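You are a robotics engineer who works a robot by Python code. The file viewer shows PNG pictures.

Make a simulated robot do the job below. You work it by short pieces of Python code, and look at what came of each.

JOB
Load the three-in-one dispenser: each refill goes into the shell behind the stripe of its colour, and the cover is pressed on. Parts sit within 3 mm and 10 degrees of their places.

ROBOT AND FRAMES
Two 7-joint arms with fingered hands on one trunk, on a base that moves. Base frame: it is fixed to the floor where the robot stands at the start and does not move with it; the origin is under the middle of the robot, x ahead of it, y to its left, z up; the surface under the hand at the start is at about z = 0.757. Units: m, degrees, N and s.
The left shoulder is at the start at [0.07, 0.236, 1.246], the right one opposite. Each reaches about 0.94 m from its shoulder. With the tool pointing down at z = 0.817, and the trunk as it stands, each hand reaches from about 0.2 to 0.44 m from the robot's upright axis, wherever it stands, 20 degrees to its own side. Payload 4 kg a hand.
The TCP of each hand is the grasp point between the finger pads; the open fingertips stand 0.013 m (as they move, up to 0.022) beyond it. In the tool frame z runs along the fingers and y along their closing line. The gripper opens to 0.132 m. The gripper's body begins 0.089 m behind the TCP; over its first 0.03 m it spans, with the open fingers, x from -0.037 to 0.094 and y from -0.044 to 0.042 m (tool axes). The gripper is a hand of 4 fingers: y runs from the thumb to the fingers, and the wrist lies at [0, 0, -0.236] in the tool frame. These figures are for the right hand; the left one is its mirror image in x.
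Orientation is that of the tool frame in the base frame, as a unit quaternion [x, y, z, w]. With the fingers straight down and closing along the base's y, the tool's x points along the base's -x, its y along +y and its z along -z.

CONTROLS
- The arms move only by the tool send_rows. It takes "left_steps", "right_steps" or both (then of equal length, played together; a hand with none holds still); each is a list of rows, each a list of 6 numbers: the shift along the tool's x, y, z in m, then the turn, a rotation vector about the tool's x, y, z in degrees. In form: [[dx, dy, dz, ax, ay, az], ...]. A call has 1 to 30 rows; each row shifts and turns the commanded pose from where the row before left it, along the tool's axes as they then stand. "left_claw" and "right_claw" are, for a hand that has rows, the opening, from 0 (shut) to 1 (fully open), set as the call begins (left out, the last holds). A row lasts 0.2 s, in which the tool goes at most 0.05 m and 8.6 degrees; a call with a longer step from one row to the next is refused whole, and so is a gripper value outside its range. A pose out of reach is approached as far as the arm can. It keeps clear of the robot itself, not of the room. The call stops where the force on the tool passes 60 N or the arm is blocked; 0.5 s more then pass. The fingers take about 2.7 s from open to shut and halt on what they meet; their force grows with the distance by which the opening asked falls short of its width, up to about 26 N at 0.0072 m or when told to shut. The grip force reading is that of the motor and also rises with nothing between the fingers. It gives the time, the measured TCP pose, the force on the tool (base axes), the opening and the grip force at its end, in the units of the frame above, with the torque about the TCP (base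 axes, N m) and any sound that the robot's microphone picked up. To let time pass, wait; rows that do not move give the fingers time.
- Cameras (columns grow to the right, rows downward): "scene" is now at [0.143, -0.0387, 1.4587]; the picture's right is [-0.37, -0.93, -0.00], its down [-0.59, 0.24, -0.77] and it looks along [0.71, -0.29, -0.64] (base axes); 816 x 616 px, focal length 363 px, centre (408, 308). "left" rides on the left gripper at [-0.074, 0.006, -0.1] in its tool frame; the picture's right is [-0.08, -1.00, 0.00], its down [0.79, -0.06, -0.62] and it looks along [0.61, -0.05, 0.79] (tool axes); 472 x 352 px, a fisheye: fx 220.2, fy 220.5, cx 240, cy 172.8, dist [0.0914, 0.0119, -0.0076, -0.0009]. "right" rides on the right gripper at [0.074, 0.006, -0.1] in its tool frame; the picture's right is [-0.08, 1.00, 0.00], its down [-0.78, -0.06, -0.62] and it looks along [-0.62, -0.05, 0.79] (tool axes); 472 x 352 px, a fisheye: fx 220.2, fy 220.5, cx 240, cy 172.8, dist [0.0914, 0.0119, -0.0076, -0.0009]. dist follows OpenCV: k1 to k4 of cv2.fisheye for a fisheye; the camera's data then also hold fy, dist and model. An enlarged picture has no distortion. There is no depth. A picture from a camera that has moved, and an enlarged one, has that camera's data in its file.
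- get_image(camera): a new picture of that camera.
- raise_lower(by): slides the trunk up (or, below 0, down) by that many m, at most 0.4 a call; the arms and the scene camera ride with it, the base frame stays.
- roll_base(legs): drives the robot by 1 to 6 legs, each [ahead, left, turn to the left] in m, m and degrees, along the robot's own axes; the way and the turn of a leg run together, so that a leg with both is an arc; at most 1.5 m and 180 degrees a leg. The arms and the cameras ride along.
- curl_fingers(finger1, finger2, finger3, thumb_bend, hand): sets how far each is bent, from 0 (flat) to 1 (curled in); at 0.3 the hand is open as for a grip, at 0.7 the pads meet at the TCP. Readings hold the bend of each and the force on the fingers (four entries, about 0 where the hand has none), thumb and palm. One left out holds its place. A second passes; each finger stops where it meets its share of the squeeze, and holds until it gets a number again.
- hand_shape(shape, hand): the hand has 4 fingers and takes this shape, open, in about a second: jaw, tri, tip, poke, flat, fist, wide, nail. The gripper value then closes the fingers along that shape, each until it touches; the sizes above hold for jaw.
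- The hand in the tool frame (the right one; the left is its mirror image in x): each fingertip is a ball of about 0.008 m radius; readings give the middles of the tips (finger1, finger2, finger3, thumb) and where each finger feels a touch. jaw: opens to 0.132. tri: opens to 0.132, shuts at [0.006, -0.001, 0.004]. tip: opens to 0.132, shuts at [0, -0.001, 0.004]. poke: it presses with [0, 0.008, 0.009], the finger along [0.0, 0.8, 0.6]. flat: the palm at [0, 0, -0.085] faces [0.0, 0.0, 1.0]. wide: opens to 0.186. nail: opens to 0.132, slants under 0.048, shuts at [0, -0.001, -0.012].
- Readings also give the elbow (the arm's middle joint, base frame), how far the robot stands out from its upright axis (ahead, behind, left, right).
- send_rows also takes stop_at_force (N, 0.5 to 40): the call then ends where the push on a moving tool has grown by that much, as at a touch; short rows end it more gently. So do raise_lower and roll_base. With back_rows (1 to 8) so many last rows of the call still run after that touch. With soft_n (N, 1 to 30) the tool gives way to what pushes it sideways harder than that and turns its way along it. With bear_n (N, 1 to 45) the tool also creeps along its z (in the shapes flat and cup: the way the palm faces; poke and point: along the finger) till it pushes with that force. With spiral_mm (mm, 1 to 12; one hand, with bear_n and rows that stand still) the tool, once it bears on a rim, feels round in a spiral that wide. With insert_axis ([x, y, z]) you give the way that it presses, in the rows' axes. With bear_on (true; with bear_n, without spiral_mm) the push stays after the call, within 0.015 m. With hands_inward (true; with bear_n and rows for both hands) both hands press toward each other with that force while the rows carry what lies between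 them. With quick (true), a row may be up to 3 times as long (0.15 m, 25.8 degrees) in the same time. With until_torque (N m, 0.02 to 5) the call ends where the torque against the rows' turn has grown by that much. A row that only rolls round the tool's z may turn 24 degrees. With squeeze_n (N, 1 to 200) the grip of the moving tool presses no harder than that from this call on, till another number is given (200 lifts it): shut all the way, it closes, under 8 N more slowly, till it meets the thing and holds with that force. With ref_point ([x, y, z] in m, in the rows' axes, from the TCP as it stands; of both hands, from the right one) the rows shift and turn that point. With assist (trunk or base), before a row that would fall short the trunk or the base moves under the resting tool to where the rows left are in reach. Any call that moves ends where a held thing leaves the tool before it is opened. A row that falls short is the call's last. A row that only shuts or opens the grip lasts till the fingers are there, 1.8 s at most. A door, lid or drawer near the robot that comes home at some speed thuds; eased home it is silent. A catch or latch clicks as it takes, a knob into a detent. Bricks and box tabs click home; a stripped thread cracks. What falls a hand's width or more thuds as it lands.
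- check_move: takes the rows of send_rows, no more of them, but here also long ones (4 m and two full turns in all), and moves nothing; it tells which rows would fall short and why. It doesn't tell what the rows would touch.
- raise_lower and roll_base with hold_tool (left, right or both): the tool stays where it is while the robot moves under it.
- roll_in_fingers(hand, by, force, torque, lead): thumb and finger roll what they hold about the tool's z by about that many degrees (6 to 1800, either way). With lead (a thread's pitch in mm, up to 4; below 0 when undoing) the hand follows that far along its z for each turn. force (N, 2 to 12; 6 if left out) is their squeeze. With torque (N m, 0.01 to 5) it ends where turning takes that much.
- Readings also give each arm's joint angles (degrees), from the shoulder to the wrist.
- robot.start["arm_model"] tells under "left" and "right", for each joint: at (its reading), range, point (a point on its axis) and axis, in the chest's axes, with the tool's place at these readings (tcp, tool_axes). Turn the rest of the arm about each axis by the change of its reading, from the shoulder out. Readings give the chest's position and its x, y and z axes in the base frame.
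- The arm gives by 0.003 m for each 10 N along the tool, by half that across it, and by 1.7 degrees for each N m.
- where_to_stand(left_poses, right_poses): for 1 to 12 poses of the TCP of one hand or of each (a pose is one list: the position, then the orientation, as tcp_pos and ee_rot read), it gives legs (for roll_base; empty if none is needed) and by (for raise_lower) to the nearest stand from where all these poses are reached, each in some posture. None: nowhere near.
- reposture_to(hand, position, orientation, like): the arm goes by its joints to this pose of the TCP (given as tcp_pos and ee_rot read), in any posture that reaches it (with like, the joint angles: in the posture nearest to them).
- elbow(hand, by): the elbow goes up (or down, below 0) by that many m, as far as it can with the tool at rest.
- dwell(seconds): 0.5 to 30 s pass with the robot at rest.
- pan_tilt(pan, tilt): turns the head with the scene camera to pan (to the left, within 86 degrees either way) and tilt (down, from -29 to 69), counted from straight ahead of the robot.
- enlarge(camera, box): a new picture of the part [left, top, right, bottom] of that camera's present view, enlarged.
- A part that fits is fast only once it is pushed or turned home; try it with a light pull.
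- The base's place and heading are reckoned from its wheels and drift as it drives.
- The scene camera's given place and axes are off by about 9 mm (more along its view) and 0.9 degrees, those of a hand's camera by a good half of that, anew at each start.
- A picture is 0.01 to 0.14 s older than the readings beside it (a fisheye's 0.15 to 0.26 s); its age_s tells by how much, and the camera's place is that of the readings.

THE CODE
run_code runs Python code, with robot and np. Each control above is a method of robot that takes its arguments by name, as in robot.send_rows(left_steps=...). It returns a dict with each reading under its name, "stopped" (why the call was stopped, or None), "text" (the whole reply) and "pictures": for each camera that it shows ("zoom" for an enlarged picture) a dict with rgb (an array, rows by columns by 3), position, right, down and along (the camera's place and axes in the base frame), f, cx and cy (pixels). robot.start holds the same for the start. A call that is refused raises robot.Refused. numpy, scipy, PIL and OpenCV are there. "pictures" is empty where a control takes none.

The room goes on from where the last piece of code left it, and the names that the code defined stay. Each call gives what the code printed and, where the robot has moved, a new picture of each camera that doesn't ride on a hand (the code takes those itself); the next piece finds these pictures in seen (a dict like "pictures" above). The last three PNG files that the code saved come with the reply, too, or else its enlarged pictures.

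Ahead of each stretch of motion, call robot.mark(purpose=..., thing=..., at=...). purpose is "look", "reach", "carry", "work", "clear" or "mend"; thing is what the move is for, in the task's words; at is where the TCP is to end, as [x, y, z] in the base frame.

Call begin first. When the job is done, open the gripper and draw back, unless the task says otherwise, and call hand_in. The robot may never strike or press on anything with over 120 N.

Request:
begin()

```text
The code runs in /workdir/runs/start0.
time_s: 0.0
left_tcp_pos: [0.479, -0.0745, 1.0648]
left_ee_rot: [-0.001, 1.0, 0.001, -0.001]
left_force: [0.5, 0.4, 0.6]
left_wrist_torque: [-0.01, -0.02, 0.0]
left_gripper_width: 0.1318
left_finger_force: 0.0
left_shape: jaw
left_bend: [0.3, 0.3, 0.3, 0.3]
left_finger forces: [0.0, 0.1, 0.0, 0.1, 0.0, 0.0]
left_fingertips: [[-0.0226, 0.0747, 0.0049], [0.0002, 0.0738, 0.0052], [0.0233, 0.0738, 0.0046], [0.0006, -0.0755, 0.0038]]
left_joint angles: [128.6, -3.0, -114.7, 92.0, -61.4, 37.4, -83.9]
left_elbow: [0.3469, 0.1902, 1.4525]
right_tcp_pos: [0.4616, -0.5255, 1.0214]
right_ee_rot: [0.0, 1.0, 0.001, -0.001]
right_force: [0.2, 0.0, 0.5]
right_wrist_torque: [-0.02, -0.01, 0.03]
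right_gripper_width: 0.1317
right_finger_force: 0.0
right_shape: jaw
right_bend: [0.3, 0.3, 0.3, 0.3]
right_finger forces: [0.0, 0.1, 0.0, 0.0, 0.0, 0.0]
right_fingertips: [[0.023, 0.0741, 0.0053], [0.0003, 0.0744, 0.0052], [-0.0231, 0.0741, 0.0058], [-0.0003, -0.0749, 0.004]]
right_joint angles: [-23.5, 122.6, 9.7, 98.5, -68.0, 26.6, 23.4]
right_elbow: [0.1773, -0.5242, 1.408]
trunk travel left (down, up): [-0.725, 0.215]
robot x, y, heading: [0.001, -0.0001, -0.3]
stands out: [0.58, 0.288, 0.297, 0.613]
chest position: [0.0043, -0.0027, 1.2445]
chest axes: [[1.0, 0.0, -0.0032], [0.0, 1.0, 0.0021], [0.0032, -0.0021, 1.0]]
head pan, tilt: [-21.9, 39.6]
at 0 s; pictures: scene
```

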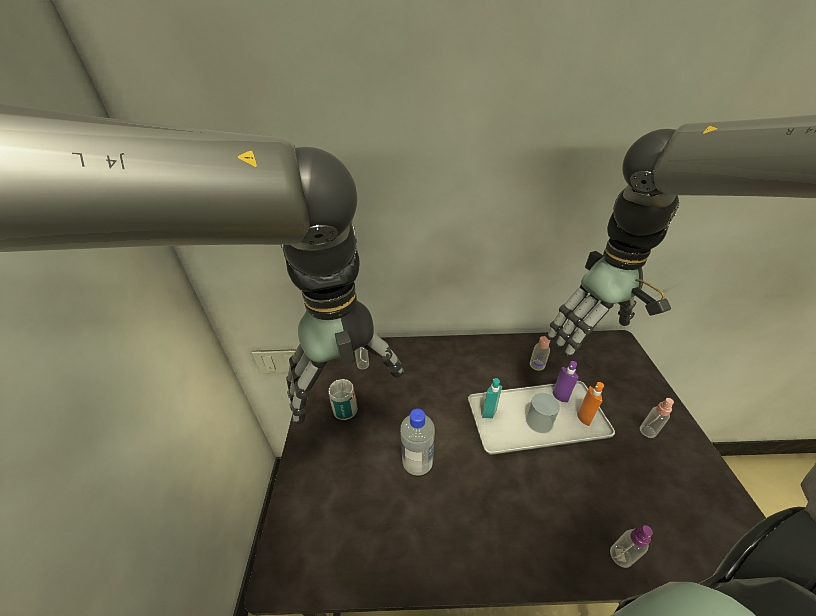

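```python
r=robot.enlarge(camera="scene", box=[460,340,630,470])
print(r['text'])
print(robot.start.keys())
for k,v in robot.start['pictures']['scene'].items():
    if k!='rgb': print(k,v)
print(robot.start['arm_model'])
```

```text
4.74 times; it has an f, cx and cy of its own
dict_keys(['stopped', 'text', 'time_s', 'left_tcp_pos', 'left_ee_rot', 'left_force', 'left_wrist_torque', 'left_gripper_width', 'left_finger_force', 'left_shape', 'left_bend', 'left_finger forces', 'left_fingertips', 'left_joint angles', 'left_elbow', 'right_tcp_pos', 'right_ee_rot', 'right_force', 'right_wrist_torque', 'right_gripper_width', 'right_finger_force', 'right_shape', 'right_bend', 'right_finger forces', 'right_fingertips', 'right_joint angles', 'right_elbow', 'trunk travel left (down, up)', 'robot x, y, heading', 'stands out', 'chest position', 'chest axes', 'head pan, tilt', 'pictures', 'arm_model'])
position [ 0.143  -0.0387  1.4587]
right [-3.733e-01 -9.277e-01 -8.000e-04]
down [-0.5933  0.2394 -0.7685]
along [ 0.7132 -0.2864 -0.6398]
f 363.2
cx 408.0
cy 308.0
age_s 0.049
{'left': {'at': [128.57, -2.97, -114.73, 92.01, -61.44, 37.44, -83.9], 'range': [[-66.0, 170.0], [-23.0, 147.0], [-147.0, 147.0], [2.0, 144.0], [-84.0, 84.0], [-115.0, 115.0], [-172.0, 172.0]], 'point': [[0.066, 0.1649, 0.0001], [0.066, 0.2382, 0.0], [0.1472, 0.2329, 0.0651], [0.3436, 0.1922, 0.2061], [0.4237, -0.0641, 0.1201], [0.4714, -0.0694, 0.0581], [0.4717, -0.0696, 0.0031]], 'axis': [[0.0, -1.0, 0.0021], [-0.626, 0.0017, 0.7798], [-0.7787, 0.0504, -0.6253], [0.5855, 0.4163, -0.6956], [-0.7862, 0.0823, -0.6125], [0.1062, 0.9943, -0.0027], [-0.0054, 0.0033, 1.0]], 'slides': [False, False, False, False, False, False, False], 'tcp': [0.4727, -0.0701, -0.1783], 'tool_axes': [[-1.0, -0.0001, -0.0054], [-0.0001, 1.0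, -0.0033], [0.0054, -0.0033, -1.0]]}, 'right': {'at': [-23.51, 122.57, 9.68, 98.48, -68.01, 26.59, 23.4], 'range': [[-66.0, 170.0], [-23.0, 147.0], [-147.0, 147.0], [2.0, 144.0], [-84.0, 84.0], [-115.0, 115.0], [-172.0, 172.0]], 'point': [[0.066, -0.1596, 0.0008], [0.066, -0.2328, 0.001], [0.0882, -0.3206, 0.0527], [0.1702, -0.5224, 0.1651], [0.4389, -0.4884, 0.0867], [0.4532, -0.5209, 0.0167], [0.4535, -0.5211, -0.0383]], 'axis': [[0.0, -1.0, 0.0021], [-0.9182, 0.0009, 0.396], [0.2132, -0.8417, 0.4961], [0.1746, 0.5324, 0.8283], [0.3526, -0.8192, 0.4522], [0.9178, 0.397, 0.0035], [0.0053, -0.0034, -1.0]], 'slides': [False, False, False, False, False, False, False], 'tcp': [0.4544, -0.5217, -0.2197], 'tool_axes': [[-1.0, 0.0001, -0.0053], [0.0002, 1.0, -0.0034], [0.0053, -0.0034, -1.0]]}}
at 0 s; pictures: 002_zoom.png
```

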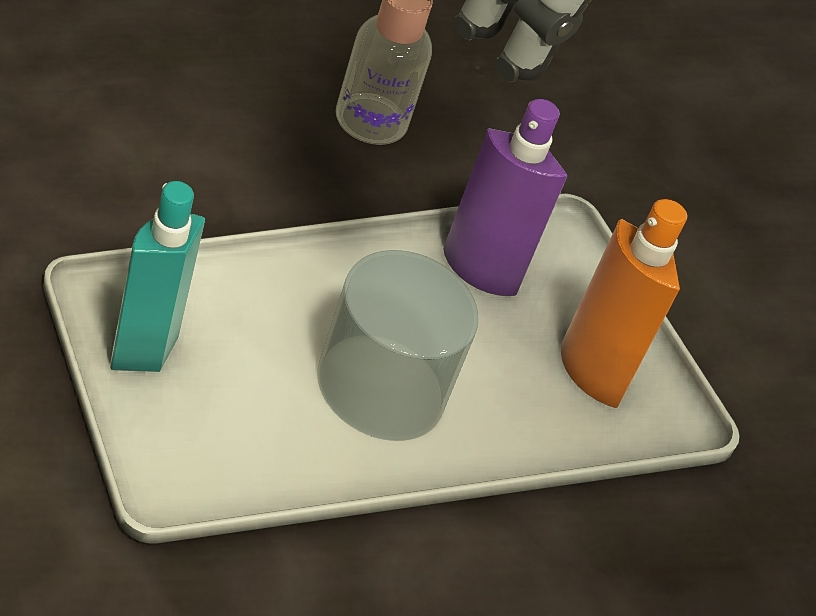

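```python
r=robot.enlarge(camera="scene", box=[290,340,410,430])
r=robot.enlarge(camera="scene", box=[230,300,816,616])
l=robot.get_image(camera="left"); rr=robot.get_image(camera="right")
print(l['text'])
```

```text
taken
at 0 s; pictures: 003_zoom.png, 004_zoom.png
```

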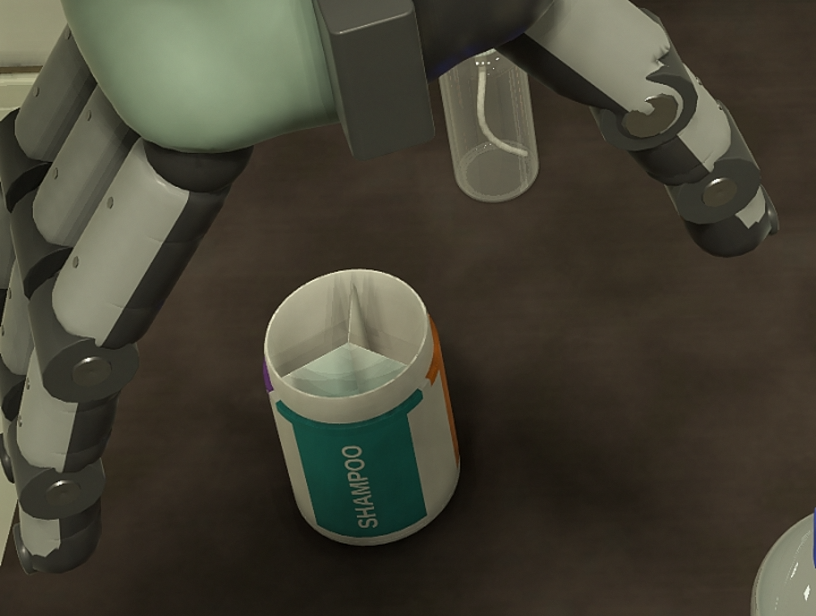

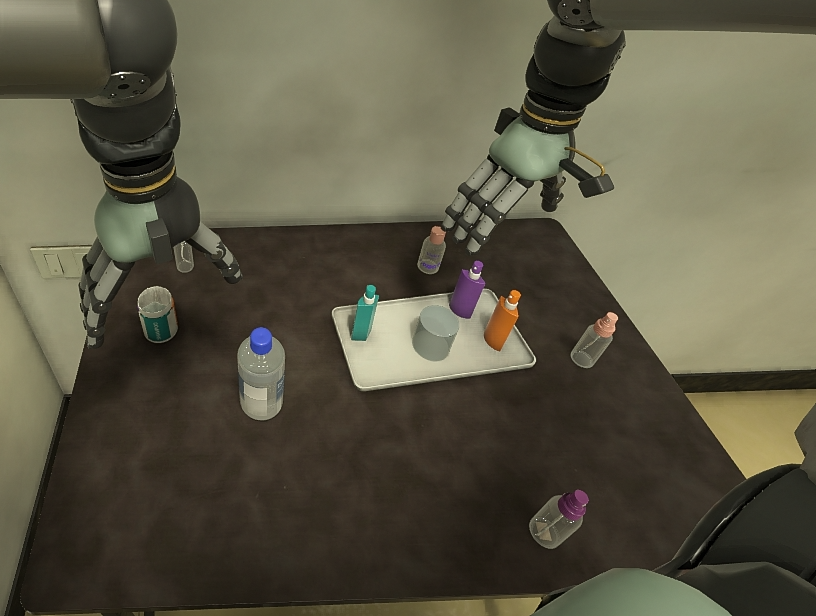

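```python
from PIL import Image
import cv2
def save(p,name,scale=1):
    im=Image.fromarray(p['rgb'].astype(np.uint8))
    if scale!=1: im=im.resize((int(im.width*scale),int(im.height*scale)),Image.LANCZOS)
    im.save(name)
def info(p):
    print({k:(np.round(v,4).tolist() if not isinstance(v,(str,type(None))) else v) for k,v in p.items() if k!='rgb'})
L0=l['pictures']['left']; R0=rr['pictures']['right']
save(L0,'L0.png',2); save(R0,'R0.png',2); info(L0); info(R0)
S0=robot.start['pictures']['scene']
```

```text
{'position': [0.5526, -0.0691, 1.1643], 'right': [0.0772, -0.997, -0.0009], 'down': [-0.7853, -0.0613, 0.616], 'along': [-0.6142, -0.0469, -0.7878], 'f': 220.2, 'cx': 240.0, 'cy': 172.8, 'fy': 220.5, 'dist': [0.0914, 0.0119, -0.0076, -0.0009], 'model': 'fisheye', 'age_s': 0.183}
{'position': [0.3869, -0.5216, 1.1218], 'right': [0.0782, 0.9969, 0.0003], 'down': [0.7864, -0.0619, 0.6146], 'along': [0.6128, -0.0478, -0.7888], 'f': 220.2, 'cx': 240.0, 'cy': 172.8, 'fy': 220.5, 'dist': [0.0914, 0.0119, -0.0076, -0.0009], 'model': 'fisheye', 'age_s': 0.196}
at 0 s; pictures: L0.png, R0.png
```

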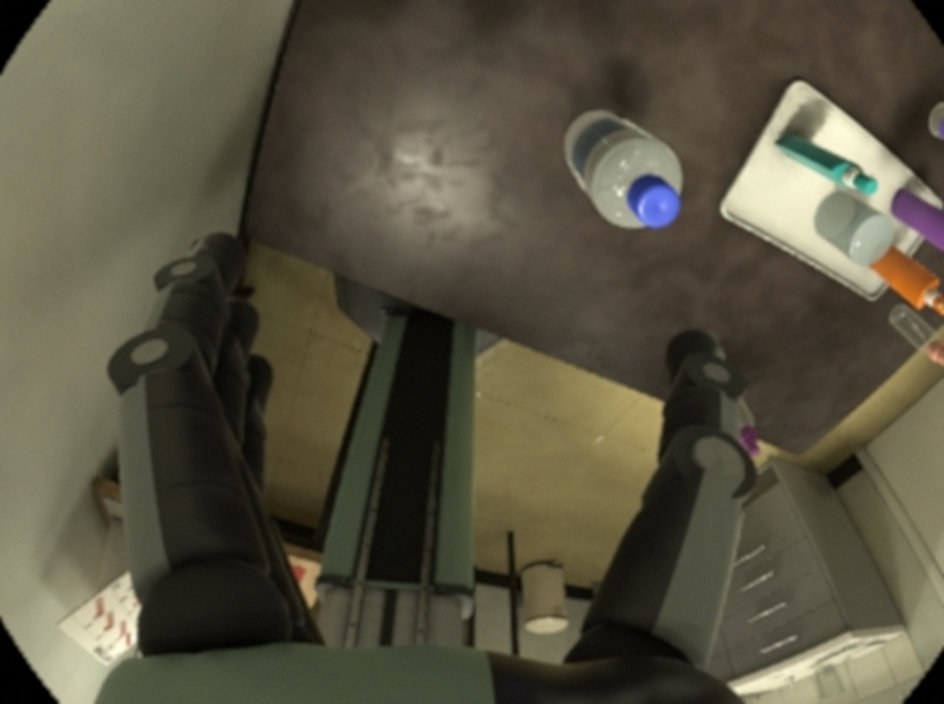

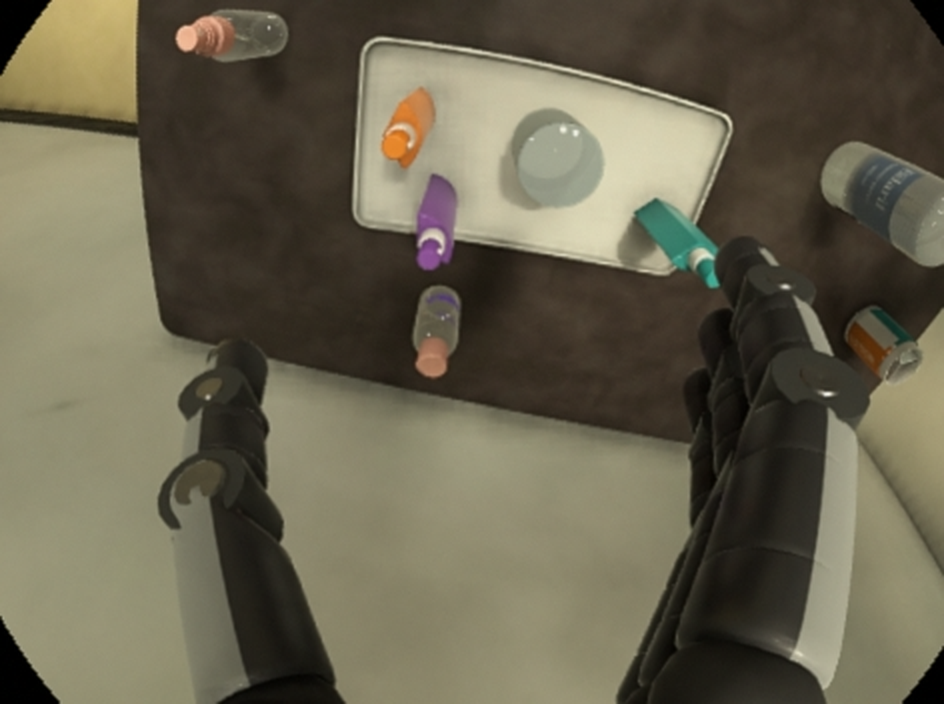

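```python
Z={}
Z['r_op']=robot.enlarge(camera="right", box=[170,35,280,145])['pictures']['zoom']
Z['r_t']=robot.enlarge(camera="right", box=[290,70,390,160])['pictures']['zoom']
Z['r_s']=robot.enlarge(camera="right", box=[400,135,472,205])['pictures']['zoom']
for k in Z: info(Z[k]); print(Z[k]['rgb'].shape)
```

```text
{'position': [0.3869, -0.5216, 1.1218], 'right': [0.0782, 0.9969, 0.0003], 'down': [0.7864, -0.0619, 0.6146], 'along': [0.6128, -0.0478, -0.7888], 'f': 810.0, 'cx': 300.0, 'cy': 574.4, 'age_s': 0.196}
(472, 472, 3)
{'position': [0.3869, -0.5216, 1.1218], 'right': [0.0782, 0.9969, 0.0003], 'down': [0.7864, -0.0619, 0.6146], 'along': [0.6128, -0.0478, -0.7888], 'f': 804.8, 'cx': -185.4, 'cy': 484.4, 'age_s': 0.196}
(472, 472, 3)
{'position': [0.3869, -0.5216, 1.1218], 'right': [0.0782, 0.9969, 0.0003], 'down': [0.7864, -0.0619, 0.6146], 'along': [0.6128, -0.0478, -0.7888], 'f': 744.9, 'cx': -621.1, 'cy': 249.3, 'age_s': 0.196}
(472, 472, 3)
at 0 s; pictures: 007_zoom.png, 008_zoom.png, 009_zoom.png
```

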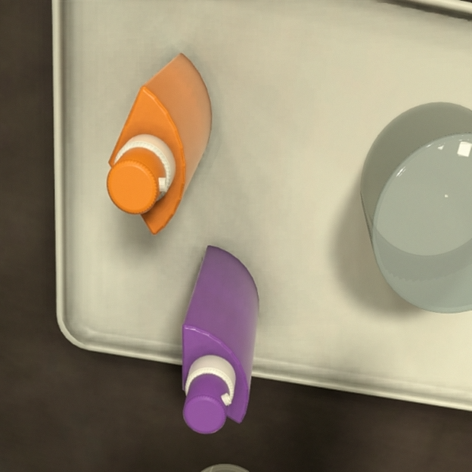

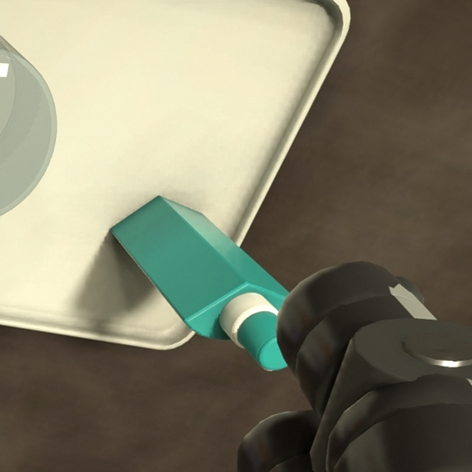

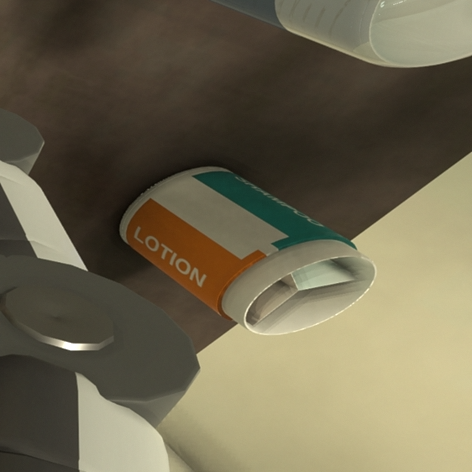

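```python
Z['s_op']=robot.enlarge(camera="scene", box=[525,355,625,430])['pictures']['zoom']
Z['s_t']=robot.enlarge(camera="scene", box=[470,368,570,443])['pictures']['zoom']
Z['s_s']=robot.enlarge(camera="scene", box=[305,370,381,427])['pictures']['zoom']
for k in ['s_op','s_t','s_s']: info(Z[k]); print(Z[k]['rgb'].shape)
```

```text
{'position': [0.143, -0.0387, 1.4587], 'right': [-0.3733, -0.9277, -0.0008], 'down': [-0.5933, 0.2394, -0.7685], 'along': [0.7132, -0.2864, -0.6398], 'f': 2963.6, 'cx': -954.7, 'cy': -381.5, 'age_s': 0.049}
(616, 816, 3)
{'position': [0.143, -0.0387, 1.4587], 'right': [-0.3733, -0.9277, -0.0008], 'down': [-0.5933, 0.2394, -0.7685], 'along': [0.7132, -0.2864, -0.6398], 'f': 2963.6, 'cx': -505.9, 'cy': -487.6, 'age_s': 0.049}
(616, 816, 3)
{'position': [0.143, -0.0387, 1.4587], 'right': [-0.3733, -0.9277, -0.0008], 'down': [-0.5933, 0.2394, -0.7685], 'along': [0.7132, -0.2864, -0.6398], 'f': 3899.4, 'cx': 1105.9, 'cy': -663.7, 'age_s': 0.049}
(616, 816, 3)
at 0 s; pictures: 010_zoom.png, 011_zoom.png, 012_zoom.png
```

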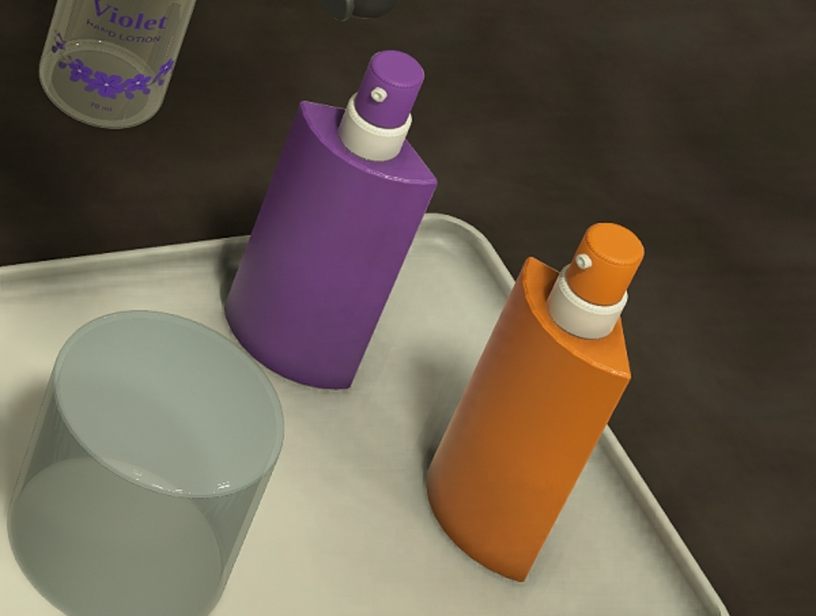

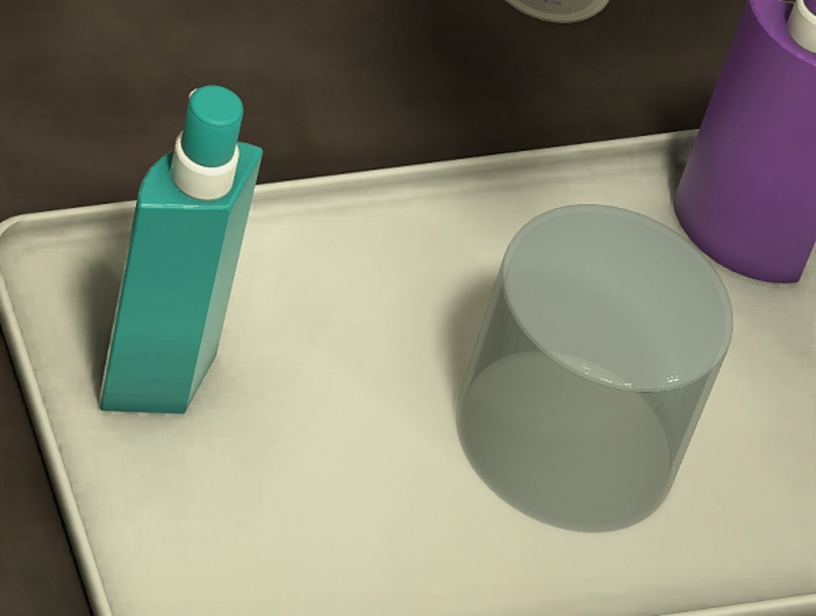

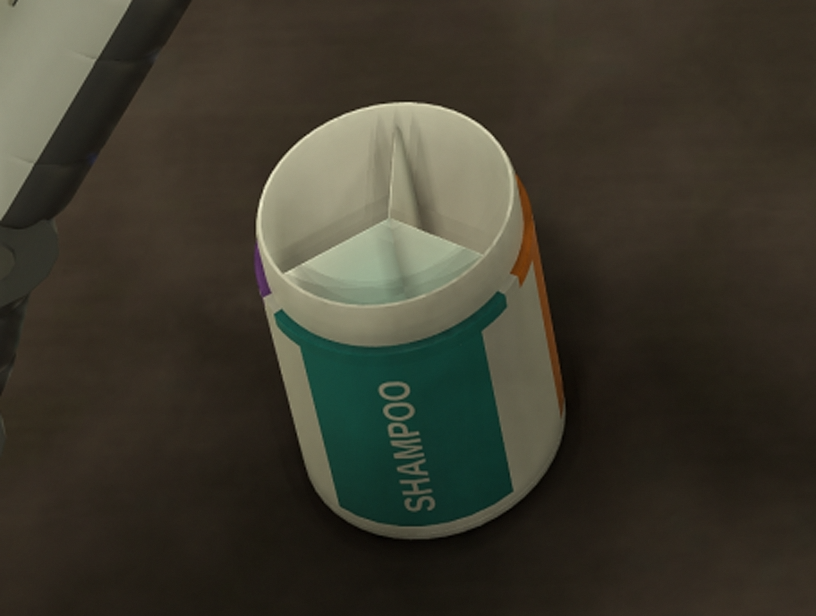

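```python
from scipy.spatial.transform import Rotation as Rot
np.set_printoptions(precision=4,suppress=True,linewidth=150)
def ray(p,u,v):
    if p.get('model')=='fisheye':
        K=np.array([[p['f'],0,p['cx']],[0,p['fy'],p['cy']],[0,0,1]])
        x,y=cv2.fisheye.undistortPoints(np.array([[[u,v]]],float),K,np.array(p['dist'],float))[0,0]
    else:
        x=(u-p['cx'])/p['f']; y=(v-p['cy'])/p['f']
    d=np.array(p['along'])+x*np.array(p['right'])+y*np.array(p['down'])
    return np.array(p['position'],float),d/np.linalg.norm(d)
def proj(p,X):
    X=np.atleast_2d(X)-np.array(p['position'])
    c=np.stack([X@np.array(p['right']),X@np.array(p['down']),X@np.array(p['along'])],1)
    if p.get('model')=='fisheye':
        r=np.hypot(c[:,0],c[:,1]); th=np.arctan2(r,c[:,2]); k=p['dist']
        td=th*(1+k[0]*th**2+k[1]*th**4+k[2]*th**6+k[3]*th**8)
        return np.stack([p['cx']+p['f']*td*c[:,0]/r,p['cy']+p['fy']*td*c[:,1]/r],1)
    return np.stack([p['cx']+p['f']*c[:,0]/c[:,2],p['cy']+p['f']*c[:,1]/c[:,2]],1)
def onz(p,u,v,z):
    o,d=ray(p,u,v); return o+d*(z-o[2])/d[2]
def tri(*obs):
    A=np.zeros((3,3));b=np.zeros(3);rs=[ray(*o) for o in obs]
    for o,d in rs:
        M=np.eye(3)-np.outer(d,d);A+=M;b+=M@o
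    X=np.linalg.solve(A,b)
    return X,[round(float(np.linalg.norm(np.cross(X-o,d))),4) for o,d in rs]
pts={'o_top':[('s_op',615,243),('r_op',132,187)],
'p_top':[('s_op',397,69),('r_op',204,414)],
't_top':[('s_t',216,105),('r_t',274,353)],
'shell':[('s_s',387,203),('r_s',311,295)],
'shell_c':[('s_s',389,219),('r_s',299,290)],
'o_far':[('s_op',529,258),('r_op',155,234)],
'o_near':[('s_op',630,376),('r_op',145,86)],
'o_bot':[('s_op',524,581),('r_op',181,53)],
'p_far':[('s_op',302,101),('r_op',240,423)],
'p_near':[('s_op',437,182),('r_op',185,326)],
'p_bot':[('s_op',349,388),('r_op',208,246)],
't_apexb':[('s_t',185,413),('r_t',160,196)],
't_farb':[('s_t',217,356),('r_t',111,230)],
't_fart':[('s_t',262,149),('r_t',192,330)],
}
for k,v in pts.items():
    print(k,*tri(*[(Z[a],u,w) for a,u,w in v]))
print('bottle cap',tri((S0,418,415),(L0,656/2,203/2)))
print('teal L',tri((Z['s_t'],216,105),(L0,871/2,186/2)))
for n,(u,v) in dict(tl=(300,337),tr=(628,331),bl=(245,613),br=(760,512),wb=(418,462),pb=(624,556),pk=(648,431),vi=(538,364),cl=(363,364)).items(): print(n,onz(S0,u,v,0.757))
```

```text
o_top [ 0.4358 -0.5763  0.8646] [0.0037, 0.0037]
p_top [ 0.5036 -0.5647  0.8691] [0.0069, 0.0069]
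t_top [ 0.5207 -0.3799  0.8798] [0.0088, 0.0088]
shell [ 0.6524 -0.0877  0.8426] [0.0119, 0.0119]
shell_c [ 0.6533 -0.0875  0.8372] [0.0123, 0.0123]
o_far [ 0.4553 -0.5776  0.8365] [0.0048, 0.0048]
o_near [ 0.4142 -0.5721  0.8384] [0.0032, 0.0032]
o_bot [ 0.413  -0.5718  0.75  ] [0.0041, 0.0041]
p_far [ 0.5203 -0.556   0.8433] [0.0075, 0.0075]
p_near [ 0.4848 -0.572   0.8391] [0.0062, 0.0062]
p_bot [ 0.483  -0.572   0.7494] [0.0062, 0.0062]
t_apexb [ 0.5075 -0.3813  0.7633] [0.0086, 0.0086]
t_farb [ 0.521  -0.4001  0.762 ] [0.0092, 0.0092]
t_fart [ 0.5217 -0.3976  0.8552] [0.0104, 0.0104]
bottle cap (array([ 0.4747, -0.1871,  0.9121]), [0.0039, 0.0039])
teal L (array([ 0.5106, -0.3776,  0.8788]), [0.0005, 0.0005])
tl [ 0.9207 -0.0301  0.757 ]
tr [ 0.6008 -0.8873  0.757 ]
bl [0.3519 0.1421 0.757 ]
br [ 0.1549 -0.7265  0.757 ]
wb [ 0.471  -0.1916  0.757 ]
pb [ 0.1948 -0.445   0.757 ]
pk [ 0.3499 -0.6763  0.757 ]
vi [ 0.5945 -0.5766  0.757 ]
cl [ 0.7612 -0.1632  0.757 ]
at 0 s; pictures: none, as the robot has not moved
```

```python
for n,(u,v,z) in dict(corner=(277,457,0.0),lw=(243,613,0.0),bw=(722,456,0.0),bw2=(815,452,0)).items(): print(n,onz(S0,u,v,z))
print('left cam table edge',onz(L0,296/2,5/2,0.757),onz(L0,243/2,236/2,0.757),onz(L0,800/2,455/2,0.757))
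Z['s_rh']=robot.enlarge(camera="scene", box=[540,250,680,360])['pictures']['zoom']
Z['s_lh']=robot.enlarge(camera="scene", box=[270,310,420,425])['pictures']['zoom']
Z['r_all']=robot.enlarge(camera="right", box=[70,90,440,350])['pictures']['zoom']
```

```text
corner [1.0665 0.185  0.    ]
lw [0.5796 0.3429 0.    ]
bw [ 0.3705 -1.5543  0.    ]
bw2 [ 0.235  -1.9382  0.    ]
left cam table edge [0.5802 0.0864 0.757 ] [0.3622 0.1682 0.757 ] [ 0.0346 -0.6765  0.757 ]
at 0 s; pictures: 013_zoom.png, 014_zoom.png, 015_zoom.png
```

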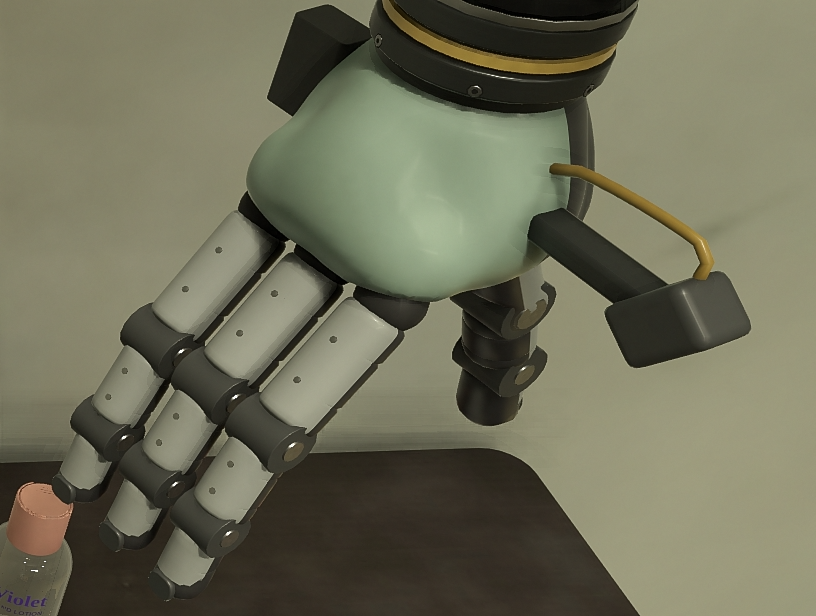

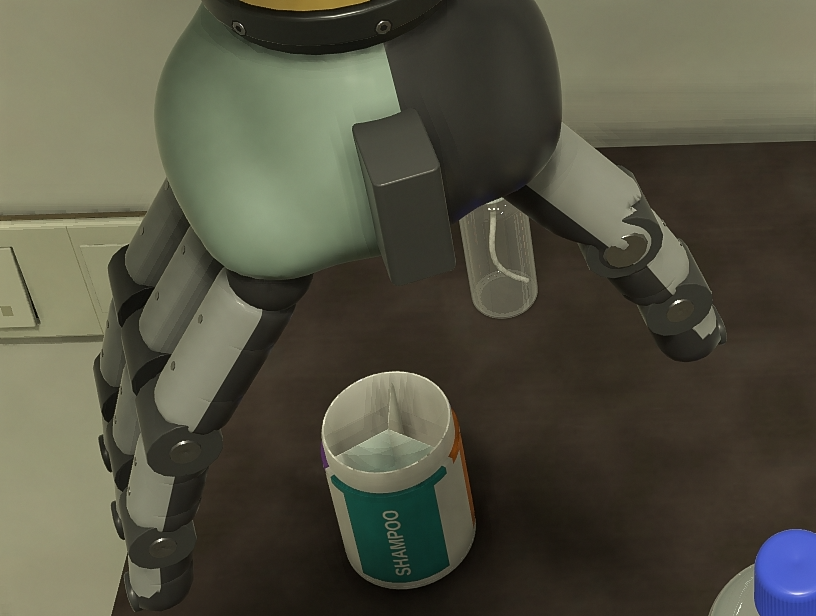

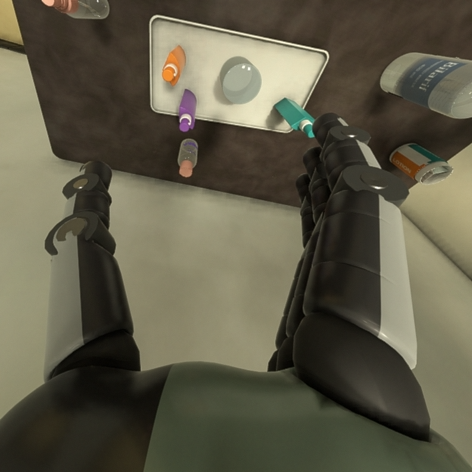

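```python
from PIL import ImageDraw
st=robot.start
def pose(r,h): return np.array(r[h+'_tcp_pos'],float),Rot.from_quat(r[h+'_ee_rot'])
def tips(r,h):
    p,R=pose(r,h); return p+R.apply(np.array(r[h+'_fingertips']))
def circ_img(p,X,rad,name,col=(255,0,0)):
    im=Image.fromarray(p['rgb'].astype(np.uint8)); d=ImageDraw.Draw(im)
    for x in X:
        u,v=proj(p,x)[0]; dd=x-np.array(p['position']); rr_=p['f']*rad/(dd@np.array(p['along']))
        d.ellipse([u-rr_,v-rr_,u+rr_,v+rr_],outline=col); print(name,round(u,1),round(v,1),round(rr_,1))
    im.save(name)
circ_img(Z['s_rh'],tips(st,'right'),0.008,'a.png')
circ_img(Z['s_lh'],tips(st,'left'),0.008,'b.png')
circ_img(Z['r_all'],tips(st,'right'),0.008,'c.png')
def down(psi):  # tool z down, tool x heading psi
    c,s=np.cos(np.radians(psi)),np.sin(np.radians(psi))
    return Rot.from_matrix(np.array([[c,s,0],[s,-c,0],[0,0,-1]]).T)
P=lambda x,y,z,psi:[x,y,z]+down(psi).as_quat().tolist()
print(robot.where_to_stand(right_poses=[P(.436,-.576,.865,262),P(.5,-.565,.865,294),P(.515,-.38,.865,186),P(.66,-.1,.865,120),P(.66,-.1,.99,120),P(.64,-.09,.865,0),P(.64,-.09,.99,0),P(.66,-.08,.865,240),P(.46,-.46,.79,200)])['text'])
print(st['right_tcp_pos'],st['right_ee_rot'])
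```

```text
a.png 183.5 543.5 26.6
a.png 132.0 494.4 25.9
a.png 82.5 447.5 25.2
a.png 496.9 372.1 24.3
b.png 85.0 390.6 31.2
b.png 101.1 458.0 32.2
b.png 113.9 530.0 33.3
b.png 665.2 285.4 29.6
c.png 328.4 116.4 13.2
c.png 317.9 147.9 11.8
c.png 308.0 173.3 10.5
c.png 104.4 163.0 11.2
legs: [[0.0, 0.0, 15.0]]
by: -0.1
[0.4616, -0.5255, 1.0214] [0.0, 1.0, 0.001, -0.001]
at 0 s; pictures: scene, a.png, b.png, c.png
```

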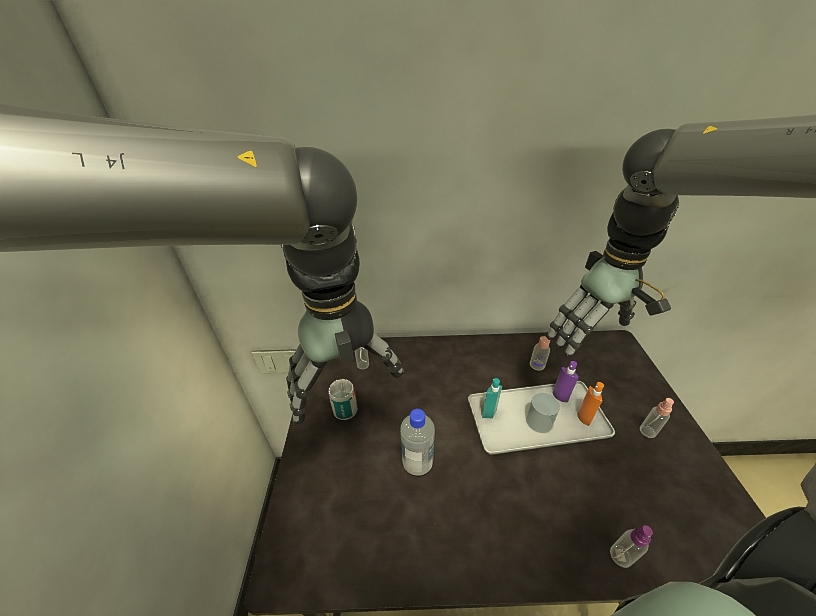

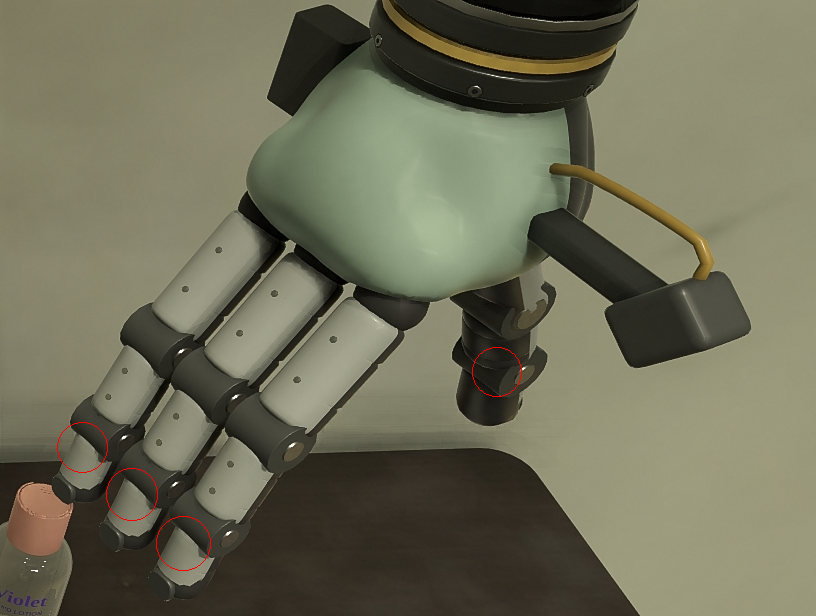

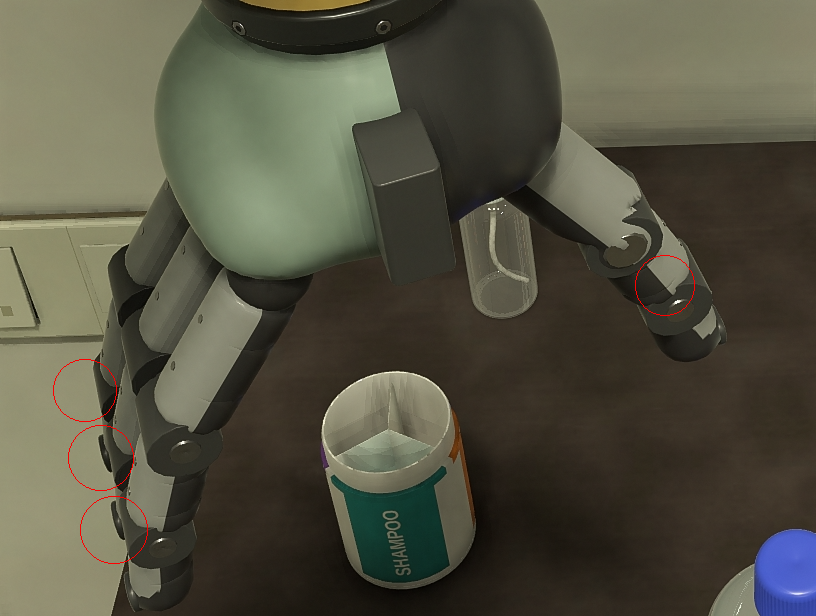

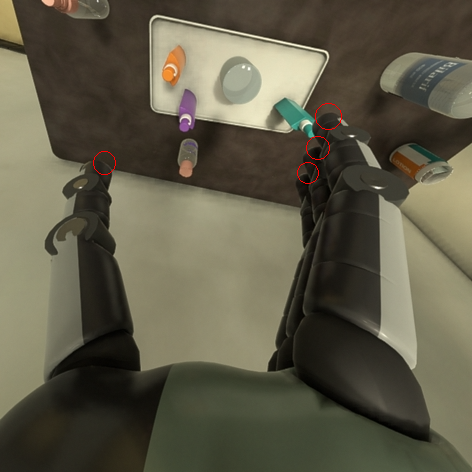

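```python
from scipy.optimize import least_squares
AM=st['arm_model']
C0=np.array(st['chest position']); CA=np.array(st['chest axes']).T
def fk(h,q,dz=0,full=False):
    m=AM[h]; T=np.eye(4); pts=[]
    for i in range(7):
        p=np.array(m['point'][i]); a=np.array(m['axis'][i]); a=a/np.linalg.norm(a)
        pts.append((T@np.r_[p,1])[:3])
        R=Rot.from_rotvec(a*np.radians(q[i]-m['at'][i])).as_matrix()
        A=np.eye(4);A[:3,:3]=R;A[:3,3]=p-R@p; T=T@A
    x=(T@np.r_[m['tcp'],1])[:3]; R=T[:3,:3]@np.array(m['tool_axes']).T
    c=C0+[0,0,dz]
    if full: return c+CA@x,CA@R,[c+CA@p for p in pts]
    return c+CA@x,CA@R
def ik_margin(h,p,R,dz,q0=None):
    m=AM[h]; lo,hi=np.array(m['range']).T; q0=np.array(m['at'] if q0 is None else q0,float)
    def f(q):
        x,Rm=fk(h,q,dz)
        s=(2*q-lo-hi)/(hi-lo)
        return np.r_[(x-p)*1000,Rot.from_matrix(R.as_matrix().T@Rm).as_rotvec()*200,0.5*s[:6]**8]
    s=least_squares(f,np.clip(q0,lo+1,hi-1),bounds=(lo,hi))
    return s.x,np.linalg.norm(s.fun[:6])
tests={'o_pick':(.436,-.576,.865,262),'o_hi':(.436,-.576,.99,262),'p_pick':(.5,-.565,.865,294),'t_pick':(.515,-.38,.865,186),'o_in':(.655,-.1,.865,120),'o_up':(.655,-.1,.99,120),'t_in':(.635,-.09,.865,0),'p_in':(.655,-.075,.865,240),'cov':(.46,-.46,.79,200)}
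for dz in [0,-0.1,-0.15,-0.2,-0.25,-0.3]:
    print('dz',dz)
    for k,(x,y,z,ps) in tests.items():
        q0=np.array(AM['right']['at']); q0[6]=23-(((ps-30)%360+30)-180)+(40 if y>-0.2 else 0)
        q,e=ik_margin('right',np.array([x,y,z]),down(ps),dz,q0)
        print('  ',k,np.round(q),round(e,1),np.round(fk('right',q,dz,True)[2][3],2))
```

```text
dz 0
   o_pick [-41. 120.   0.  93. -44.  20. -59.] 0.0 [ 0.21 -0.54  1.35]
   o_hi [-21. 123.  -4.  96. -59.  28. -63.] 0.0 [ 0.17 -0.53  1.41]
   p_pick [-53. 130.   5.  83. -36.  28. -84.] 0.0 [ 0.27 -0.5   1.35]
   t_pick [-58. 137.  24. 100. -44.  16.  44.] 0.0 [ 0.31 -0.46  1.36]
   o_in [-66. 147.  44. 100. -34.   9. 127.] 110.8 [ 0.36 -0.41  1.35]
   o_up [-66. 147.  62.  94. -56.  15. 124.] 78.9 [ 0.36 -0.4   1.36]
   t_in [ -66.  147.   45.  102.  -35.    8. -111.] 107.1 [ 0.36 -0.41  1.35]
   p_in [-66. 147.  45. 101. -33.   8.   9.] 122.5 [ 0.36 -0.41  1.35]
   cov [-60. 134.   7.  99. -28.  12.  24.] 0.0 [ 0.3  -0.48  1.34]
dz -0.1
   o_pick [-24. 121.  -3.  96. -57.  26. -63.] 0.0 [ 0.17 -0.53  1.3 ]
   o_hi [-13. 131.  -5.  93. -66.  39. -67.] 0.0 [ 0.15 -0.5   1.36]
   p_pick [-40. 126.  11.  84. -57.  30. -94.] 0.0 [ 0.23 -0.51  1.29]
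   t_pick [-47. 133.  31. 103. -60.  21.  41.] 0.0 [ 0.27 -0.48  1.29]
   o_in [-66. 147.  58.  95. -51.  14. 125.] 82.7 [ 0.36 -0.4   1.25]
   o_up [-66. 147.  78.  89. -73.  17. 120.] 75.2 [ 0.35 -0.4   1.26]
   t_in [ -66.  147.   59.   98.  -52.   14. -113.] 79.0 [ 0.36 -0.4   1.25]
   p_in [-66. 147.  59.  97. -49.  13.   7.] 93.7 [ 0.36 -0.4   1.25]
   cov [-43. 126.  12. 106. -48.  15.  19.] 0.0 [ 0.24 -0.51  1.27]
dz -0.15
   o_pick [-18. 125.  -5.  96. -60.  30. -64.] 0.0 [ 0.16 -0.52  1.27]
   o_hi [-12. 136.  -5.  89. -70.  45. -71.] 0.0 [ 0.15 -0.48  1.33]
   p_pick [-35. 128.  10.  84. -62.  34. -96.] 0.0 [ 0.22 -0.5   1.26]
   t_pick [-41. 133.  32. 103. -65.  26.  39.] 0.0 [ 0.25 -0.48  1.26]
   o_in [-66. 147.  66.  93. -60.  16. 123.] 76.3 [ 0.36 -0.4   1.21]
   o_up [-66. 147.  85.  87. -80.  17. 118.] 79.4 [ 0.35 -0.4   1.22]
   t_in [ -66.  147.   67.   96.  -61.   16. -114.] 72.7 [ 0.36 -0.4   1.21]
   p_in [-66. 147.  66.  95. -58.  15.   6.] 87.0 [ 0.36 -0.4   1.21]
   cov [-36. 124.  14. 107. -57.  18.  17.] 0.0 [ 0.21 -0.52  1.24]
dz -0.2
   o_pick [-14. 129.  -5.  94. -64.  36. -66.] 0.0 [ 0.15 -0.51  1.25]
   o_hi [-12. 141.  -5.  84. -74.  51. -77.] 0.0 [ 0.16 -0.46  1.3 ]
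   p_pick [-30. 132.   8.  82. -66.  39. -99.] 0.0 [ 0.22 -0.49  1.23]
   t_pick [-36. 135.  31. 101. -69.  32.  37.] 0.0 [ 0.24 -0.47  1.24]
   o_in [-66. 147.  74.  90. -69.  17. 121.] 74.6 [ 0.36 -0.4   1.16]
   o_up [-62. 147.  86.  85. -82.  20. 117.] 86.6 [ 0.34 -0.4   1.19]
   t_in [ -66.  147.   75.   93.  -70.   17. -116.] 70.9 [ 0.35 -0.4   1.16]
   p_in [-66. 147.  74.  93. -66.  17.   4.] 84.7 [ 0.36 -0.4   1.16]
   cov [-29. 125.  13. 108. -61.  23.  17.] 0.0 [ 0.2  -0.51  1.21]
dz -0.25
   o_pick [-12. 133.  -5.  91. -68.  42. -69.] 0.0 [ 0.15 -0.49  1.22]
   o_hi [-14. 147.  -7.  76. -79.  59. -85.] 0.0 [ 0.17 -0.43  1.27]
   p_pick [ -27.  136.    7.   79.  -69.   45. -102.] 0.0 [ 0.21 -0.47  1.21]
   t_pick [-30. 138.  30.  99. -72.  38.  34.] 0.0 [ 0.23 -0.46  1.21]
   o_in [-66. 147.  81.  88. -76.  17. 119.] 76.8 [ 0.35 -0.4   1.12]
   o_up [-57. 147.  86.  84. -83.  23. 116.] 95.6 [ 0.33 -0.4   1.16]
   t_in [ -66.  147.   82.   91.  -77.   18. -119.] 73.2 [ 0.35 -0.4   1.12]
   p_in [-66. 147.  81.  90. -73.  17.   2.] 86.5 [ 0.35 -0.4   1.12]
   cov [-22. 129.  11. 107. -64.  29.  15.] 0.0 [ 0.18 -0.5   1.19]
dz -0.3
   o_pick [-12. 138.  -5.  87. -72.  48. -74.] 0.0 [ 0.15 -0.47  1.19]
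   o_hi [-10. 147.  -5.  73. -84.  59. -90.] 17.7 [ 0.15 -0.43  1.22]
   p_pick [ -26.  141.    5.   74.  -74.   51. -108.] 0.0 [ 0.22 -0.45  1.18]
   t_pick [-26. 142.  29.  94. -75.  44.  30.] 0.0 [ 0.22 -0.44  1.19]
   o_in [-64. 147.  86.  86. -81.  18. 117.] 82.7 [ 0.35 -0.4   1.08]
   o_up [-52. 147.  85.  82. -83.  26. 116.] 106.4 [ 0.32 -0.4   1.13]
   t_in [ -64.  147.   87.   89.  -82.   19. -120.] 79.1 [ 0.35 -0.4   1.08]
   p_in [-65. 147.  87.  88. -78.  18.   0.] 92.0 [ 0.35 -0.4   1.07]
   cov [-17. 132.  11. 105. -67.  35.  13.] 0.0 [ 0.17 -0.49  1.16]
at 0 s; pictures: none, as the robot has not moved
```

```python
rng=np.random.default_rng(0)
def multi(h,p,R,dz,n=14):
    lo,hi=np.array(AM[h]['range']).T; out=[]
    for i in range(n):
        q,e=ik_margin(h,p,R,dz,lo+(hi-lo)*rng.random(7))
        if e<1 and not any(np.abs(q-o)[:6].max()<8 for o in out): out.append(q)
    return out
import time
t0=time.time()
for dz in [0,-0.12]:
  for h in ['right','left']:
    for k in ['o_pick','t_pick','o_in','o_up']:
        x,y,z,ps=tests[k]
        print(dz,h,k,[np.round(q).astype(int).tolist() for q in multi(h,np.array([x,y,z]),down(ps),dz,8)])
print(time.time()-t0)
```

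```text
0 right o_pick [[101, 9, 116, 90, 63, 11, -1], [-41, 120, 0, 93, -44, 20, -59], [106, 79, -122, 87, -74, 4, -74]]
0 right t_pick [[103, 56, -121, 97, -69, 5, 33], [-58, 137, 24, 100, -44, 16, 44], [109, -14, 131, 99, 52, 13, 91]]
0 right o_in [[41, -8, -13, 69, 7, -111, -22], [95, 6, -121, 55, -68, 21, 112]]
0 right o_up [[111, 6, -126, 61, -70, 35, 115]]
0 left o_pick []
0 left t_pick []
0 left o_in []
0 left o_up []
-0.12 right o_pick [[119, 7, 113, 95, 60, 27, -6], [-21, 123, -4, 96, -58, 27, -63]]
-0.12 right t_pick [[-45, 132, 32, 103, -62, 23, 40], [126, -15, 131, 104, 52, 27, 88], [126, 54, -132, 101, -75, 17, 36]]
-0.12 right o_in [[111, 6, -126, 61, -69, 34, 115]]
-0.12 right o_up [[124, 0, -135, 56, -73, 53, 111], [125, -22, 146, 53, 78, 49, -140]]
-0.12 left o_pick []
-0.12 left t_pick []
-0.12 left o_in []
-0.12 left o_up []
41.38585162162781
at 0 s; pictures: none, as the robot has not moved
```

```python
tests.update({'o_hi':(.436,-.576,.96,262),'mid':(.57,-.33,1.0,190),'t_hi':(.515,-.38,.98,186),'t_up':(.635,-.09,.99,360),'t_in':(.635,-.09,.865,360),'p_hi':(.5,-.565,.96,294),'p_up':(.655,-.075,.99,240),'c_in':(.65,-.09,.87,200)})
for dz in [-0.04,0,0.04]:
    print('dz',dz)
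    for k,(x,y,z,ps) in tests.items():
        q0=np.array([105,50 if y<-0.2 else 6,-122,80,-70,10,0.]); q0[6]=np.clip(8-(((ps-30)%360+30)-180)+(45 if y>-0.2 else 0),-165,165)
        q,e=ik_margin('right',np.array([x,y,z]),down(ps),dz,q0)
        print('  ',k,np.round(q),round(e,1),np.round(fk('right',q,dz,True)[2][3],2))
qa=np.array(AM['right']['at']); qb,_=ik_margin('right',np.array([.436,-.576,.95]),down(262),0,[106,75,-122,87,-74,4,-74])
for s in np.linspace(0,1,9):
    x,R,pp=fk('right',qa+(qb-qa)*s,0,True); print(np.round(x,3),np.round(R[:,2],2),np.round(pp[3],2))
```

```text
dz -0.04
   o_pick [ 119.   79. -130.   89.  -79.    5.  -74.] 0.0 [ 0.16 -0.57  1.23]
   o_hi [ 142.   73. -147.   88.  -84.   14.  -74.] 16.9 [ 0.16 -0.56  1.28]
   p_pick [ 111.   67. -127.   77.  -75.   12. -105.] 0.0 [ 0.22 -0.55  1.24]
   t_pick [ 111.   56. -124.   99.  -71.    8.   35.] 0.0 [ 0.28 -0.51  1.26]
   o_in [ 101.    6. -122.   58.  -68.   25.  114.] 0.0 [ 0.42 -0.25  1.25]
   o_up [ 116.    4. -129.   61.  -70.   40.  115.] 0.0 [ 0.39 -0.24  1.34]
   t_in [ 102.    8. -121.   65.  -67.   23. -121.] 0.0 [ 0.41 -0.26  1.26]
   p_in [ 100.    3. -123.   55.  -68.   26.   -5.] 0.0 [ 0.42 -0.23  1.25]
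   cov [  96.   70. -117.   98.  -69.   -1.    7.] 0.0 [ 0.21 -0.55  1.21]
   mid [ 128.   40. -132.   90.  -74.   28.   33.] 0.0 [ 0.31 -0.44  1.36]
   t_hi [ 132.   53. -135.  101.  -76.   22.   35.] 0.0 [ 0.26 -0.5   1.34]
   t_up [ 117.    6. -127.   68.  -69.   37. -120.] 0.0 [ 0.39 -0.25  1.35]
   p_hi [ 131.   64. -141.   79.  -81.   19. -105.] 0.0 [ 0.22 -0.54  1.3 ]
   p_up [ 115.    1. -129.   58.  -70.   41.   -4.] 0.0 [ 0.39 -0.22  1.34]
   c_in [ 102.    6. -122.   60.  -68.   25.   36.] 0.0 [ 0.41 -0.24  1.26]
dz 0
   o_pick [ 106.   79. -122.   87.  -74.    4.  -74.] 0.0 [ 0.16 -0.57  1.25]
   o_hi [ 137.   77. -143.   90.  -84.    9.  -73.] 0.0 [ 0.15 -0.57  1.3 ]
   p_pick [ 102.   67. -121.   75.  -71.    9. -106.] 0.0 [ 0.23 -0.55  1.26]
   t_pick [ 103.   56. -121.   97.  -69.    5.   33.] 0.0 [ 0.28 -0.51  1.28]
   o_in [  95.    6. -121.   55.  -68.   21.  112.] 0.0 [ 0.42 -0.24  1.26]
   o_up [ 111.    6. -126.   61.  -70.   35.  115.] 0.0 [ 0.4  -0.24  1.35]
   t_in [  97.    8. -120.   62.  -67.   19. -123.] 0.0 [ 0.42 -0.26  1.27]
   p_in [  95.    2. -121.   52.  -68.   23.   -7.] 0.0 [ 0.42 -0.22  1.26]
   cov [  86.   69. -111.   94.  -66.   -3.    5.] 0.0 [ 0.22 -0.55  1.22]
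   mid [ 122.   42. -130.   91.  -73.   23.   34.] 0.0 [ 0.31 -0.45  1.37]
   t_hi [ 125.   54. -131.  101.  -75.   17.   36.] 0.0 [ 0.26 -0.5   1.35]
   t_up [ 113.    7. -125.   68.  -69.   32. -120.] 0.0 [ 0.4  -0.25  1.36]
   p_hi [ 124.   66. -135.   79.  -79.   16. -105.] 0.0 [ 0.22 -0.54  1.32]
   p_up [ 111.    2. -127.   59.  -70.   36.   -4.] 0.0 [ 0.4  -0.22  1.35]
   c_in [  96.    5. -121.   56.  -68.   22.   34.] 0.0 [ 0.42 -0.24  1.27]
dz 0.04
   o_pick [  93.   78. -114.   85.  -69.    2.  -75.] 0.0 [ 0.17 -0.57  1.28]
   o_hi [ 124.   79. -133.   89.  -80.    6.  -74.] 0.0 [ 0.16 -0.57  1.32]
   p_pick [  93.   67. -116.   73.  -68.    8. -107.] 0.0 [ 0.24 -0.54  1.28]
   t_pick [  94.   56. -116.   94.  -67.    1.   31.] 0.0 [ 0.29 -0.51  1.29]
   o_in [  90.    5. -119.   50.  -67.   18.  109.] 0.0 [ 0.42 -0.24  1.27]
   o_up [ 106.    6. -124.   60.  -69.   30.  115.] 0.0 [ 0.41 -0.25  1.37]
   t_in [  91.    7. -118.   58.  -66.   15. -126.] 0.0 [ 0.42 -0.25  1.28]
   p_in [  90.    1. -119.   46.  -67.   19.  -10.] 0.0 [ 0.42 -0.21  1.27]
   cov [  76.   67. -105.   90.  -62.   -5.    2.] 0.0 [ 0.23 -0.54  1.24]
   mid [ 116.   43. -127.   90.  -71.   18.   34.] 0.0 [ 0.32 -0.46  1.39]
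   t_hi [ 117.   56. -128.  100.  -73.   12.   35.] 0.0 [ 0.27 -0.51  1.37]
   t_up [ 108.    8. -123.   68.  -68.   28. -120.] 0.0 [ 0.41 -0.26  1.37]
   p_hi [ 115.   67. -130.   78.  -76.   13. -105.] 0.0 [ 0.22 -0.55  1.33]
   p_up [ 106.    3. -125.   58.  -69.   31.   -4.] 0.0 [ 0.41 -0.23  1.36]
   c_in [  91.    4. -119.   52.  -67.   18.   31.] 0.0 [ 0.42 -0.23  1.28]
[ 0.458 -0.524  1.022] [ 0. -0. -1.] [ 0.18 -0.53  1.41]
[ 0.409 -0.595  1.028] [ 0.05 -0.   -1.  ] [ 0.11 -0.55  1.4 ]
[ 0.366 -0.626  1.003] [ 0.08  0.05 -1.  ] [ 0.07 -0.56  1.36]
[ 0.346 -0.623  0.961] [ 0.1   0.13 -0.99] [ 0.05 -0.58  1.32]
[ 0.349 -0.597  0.922] [ 0.09  0.21 -0.97] [ 0.05 -0.58  1.28]
[ 0.37  -0.566  0.898] [ 0.06  0.25 -0.97] [ 0.07 -0.58  1.25]
[ 0.396 -0.546  0.894] [ 0.03  0.23 -0.97] [ 0.11 -0.58  1.24]
[ 0.421 -0.547  0.911] [ 0.01  0.14 -0.99] [ 0.14 -0.58  1.26]
[ 0.436 -0.576  0.95 ] [ 0.  0. -1.] [ 0.15 -0.57  1.29]
at 0 s; pictures: none, as the robot has not moved
```

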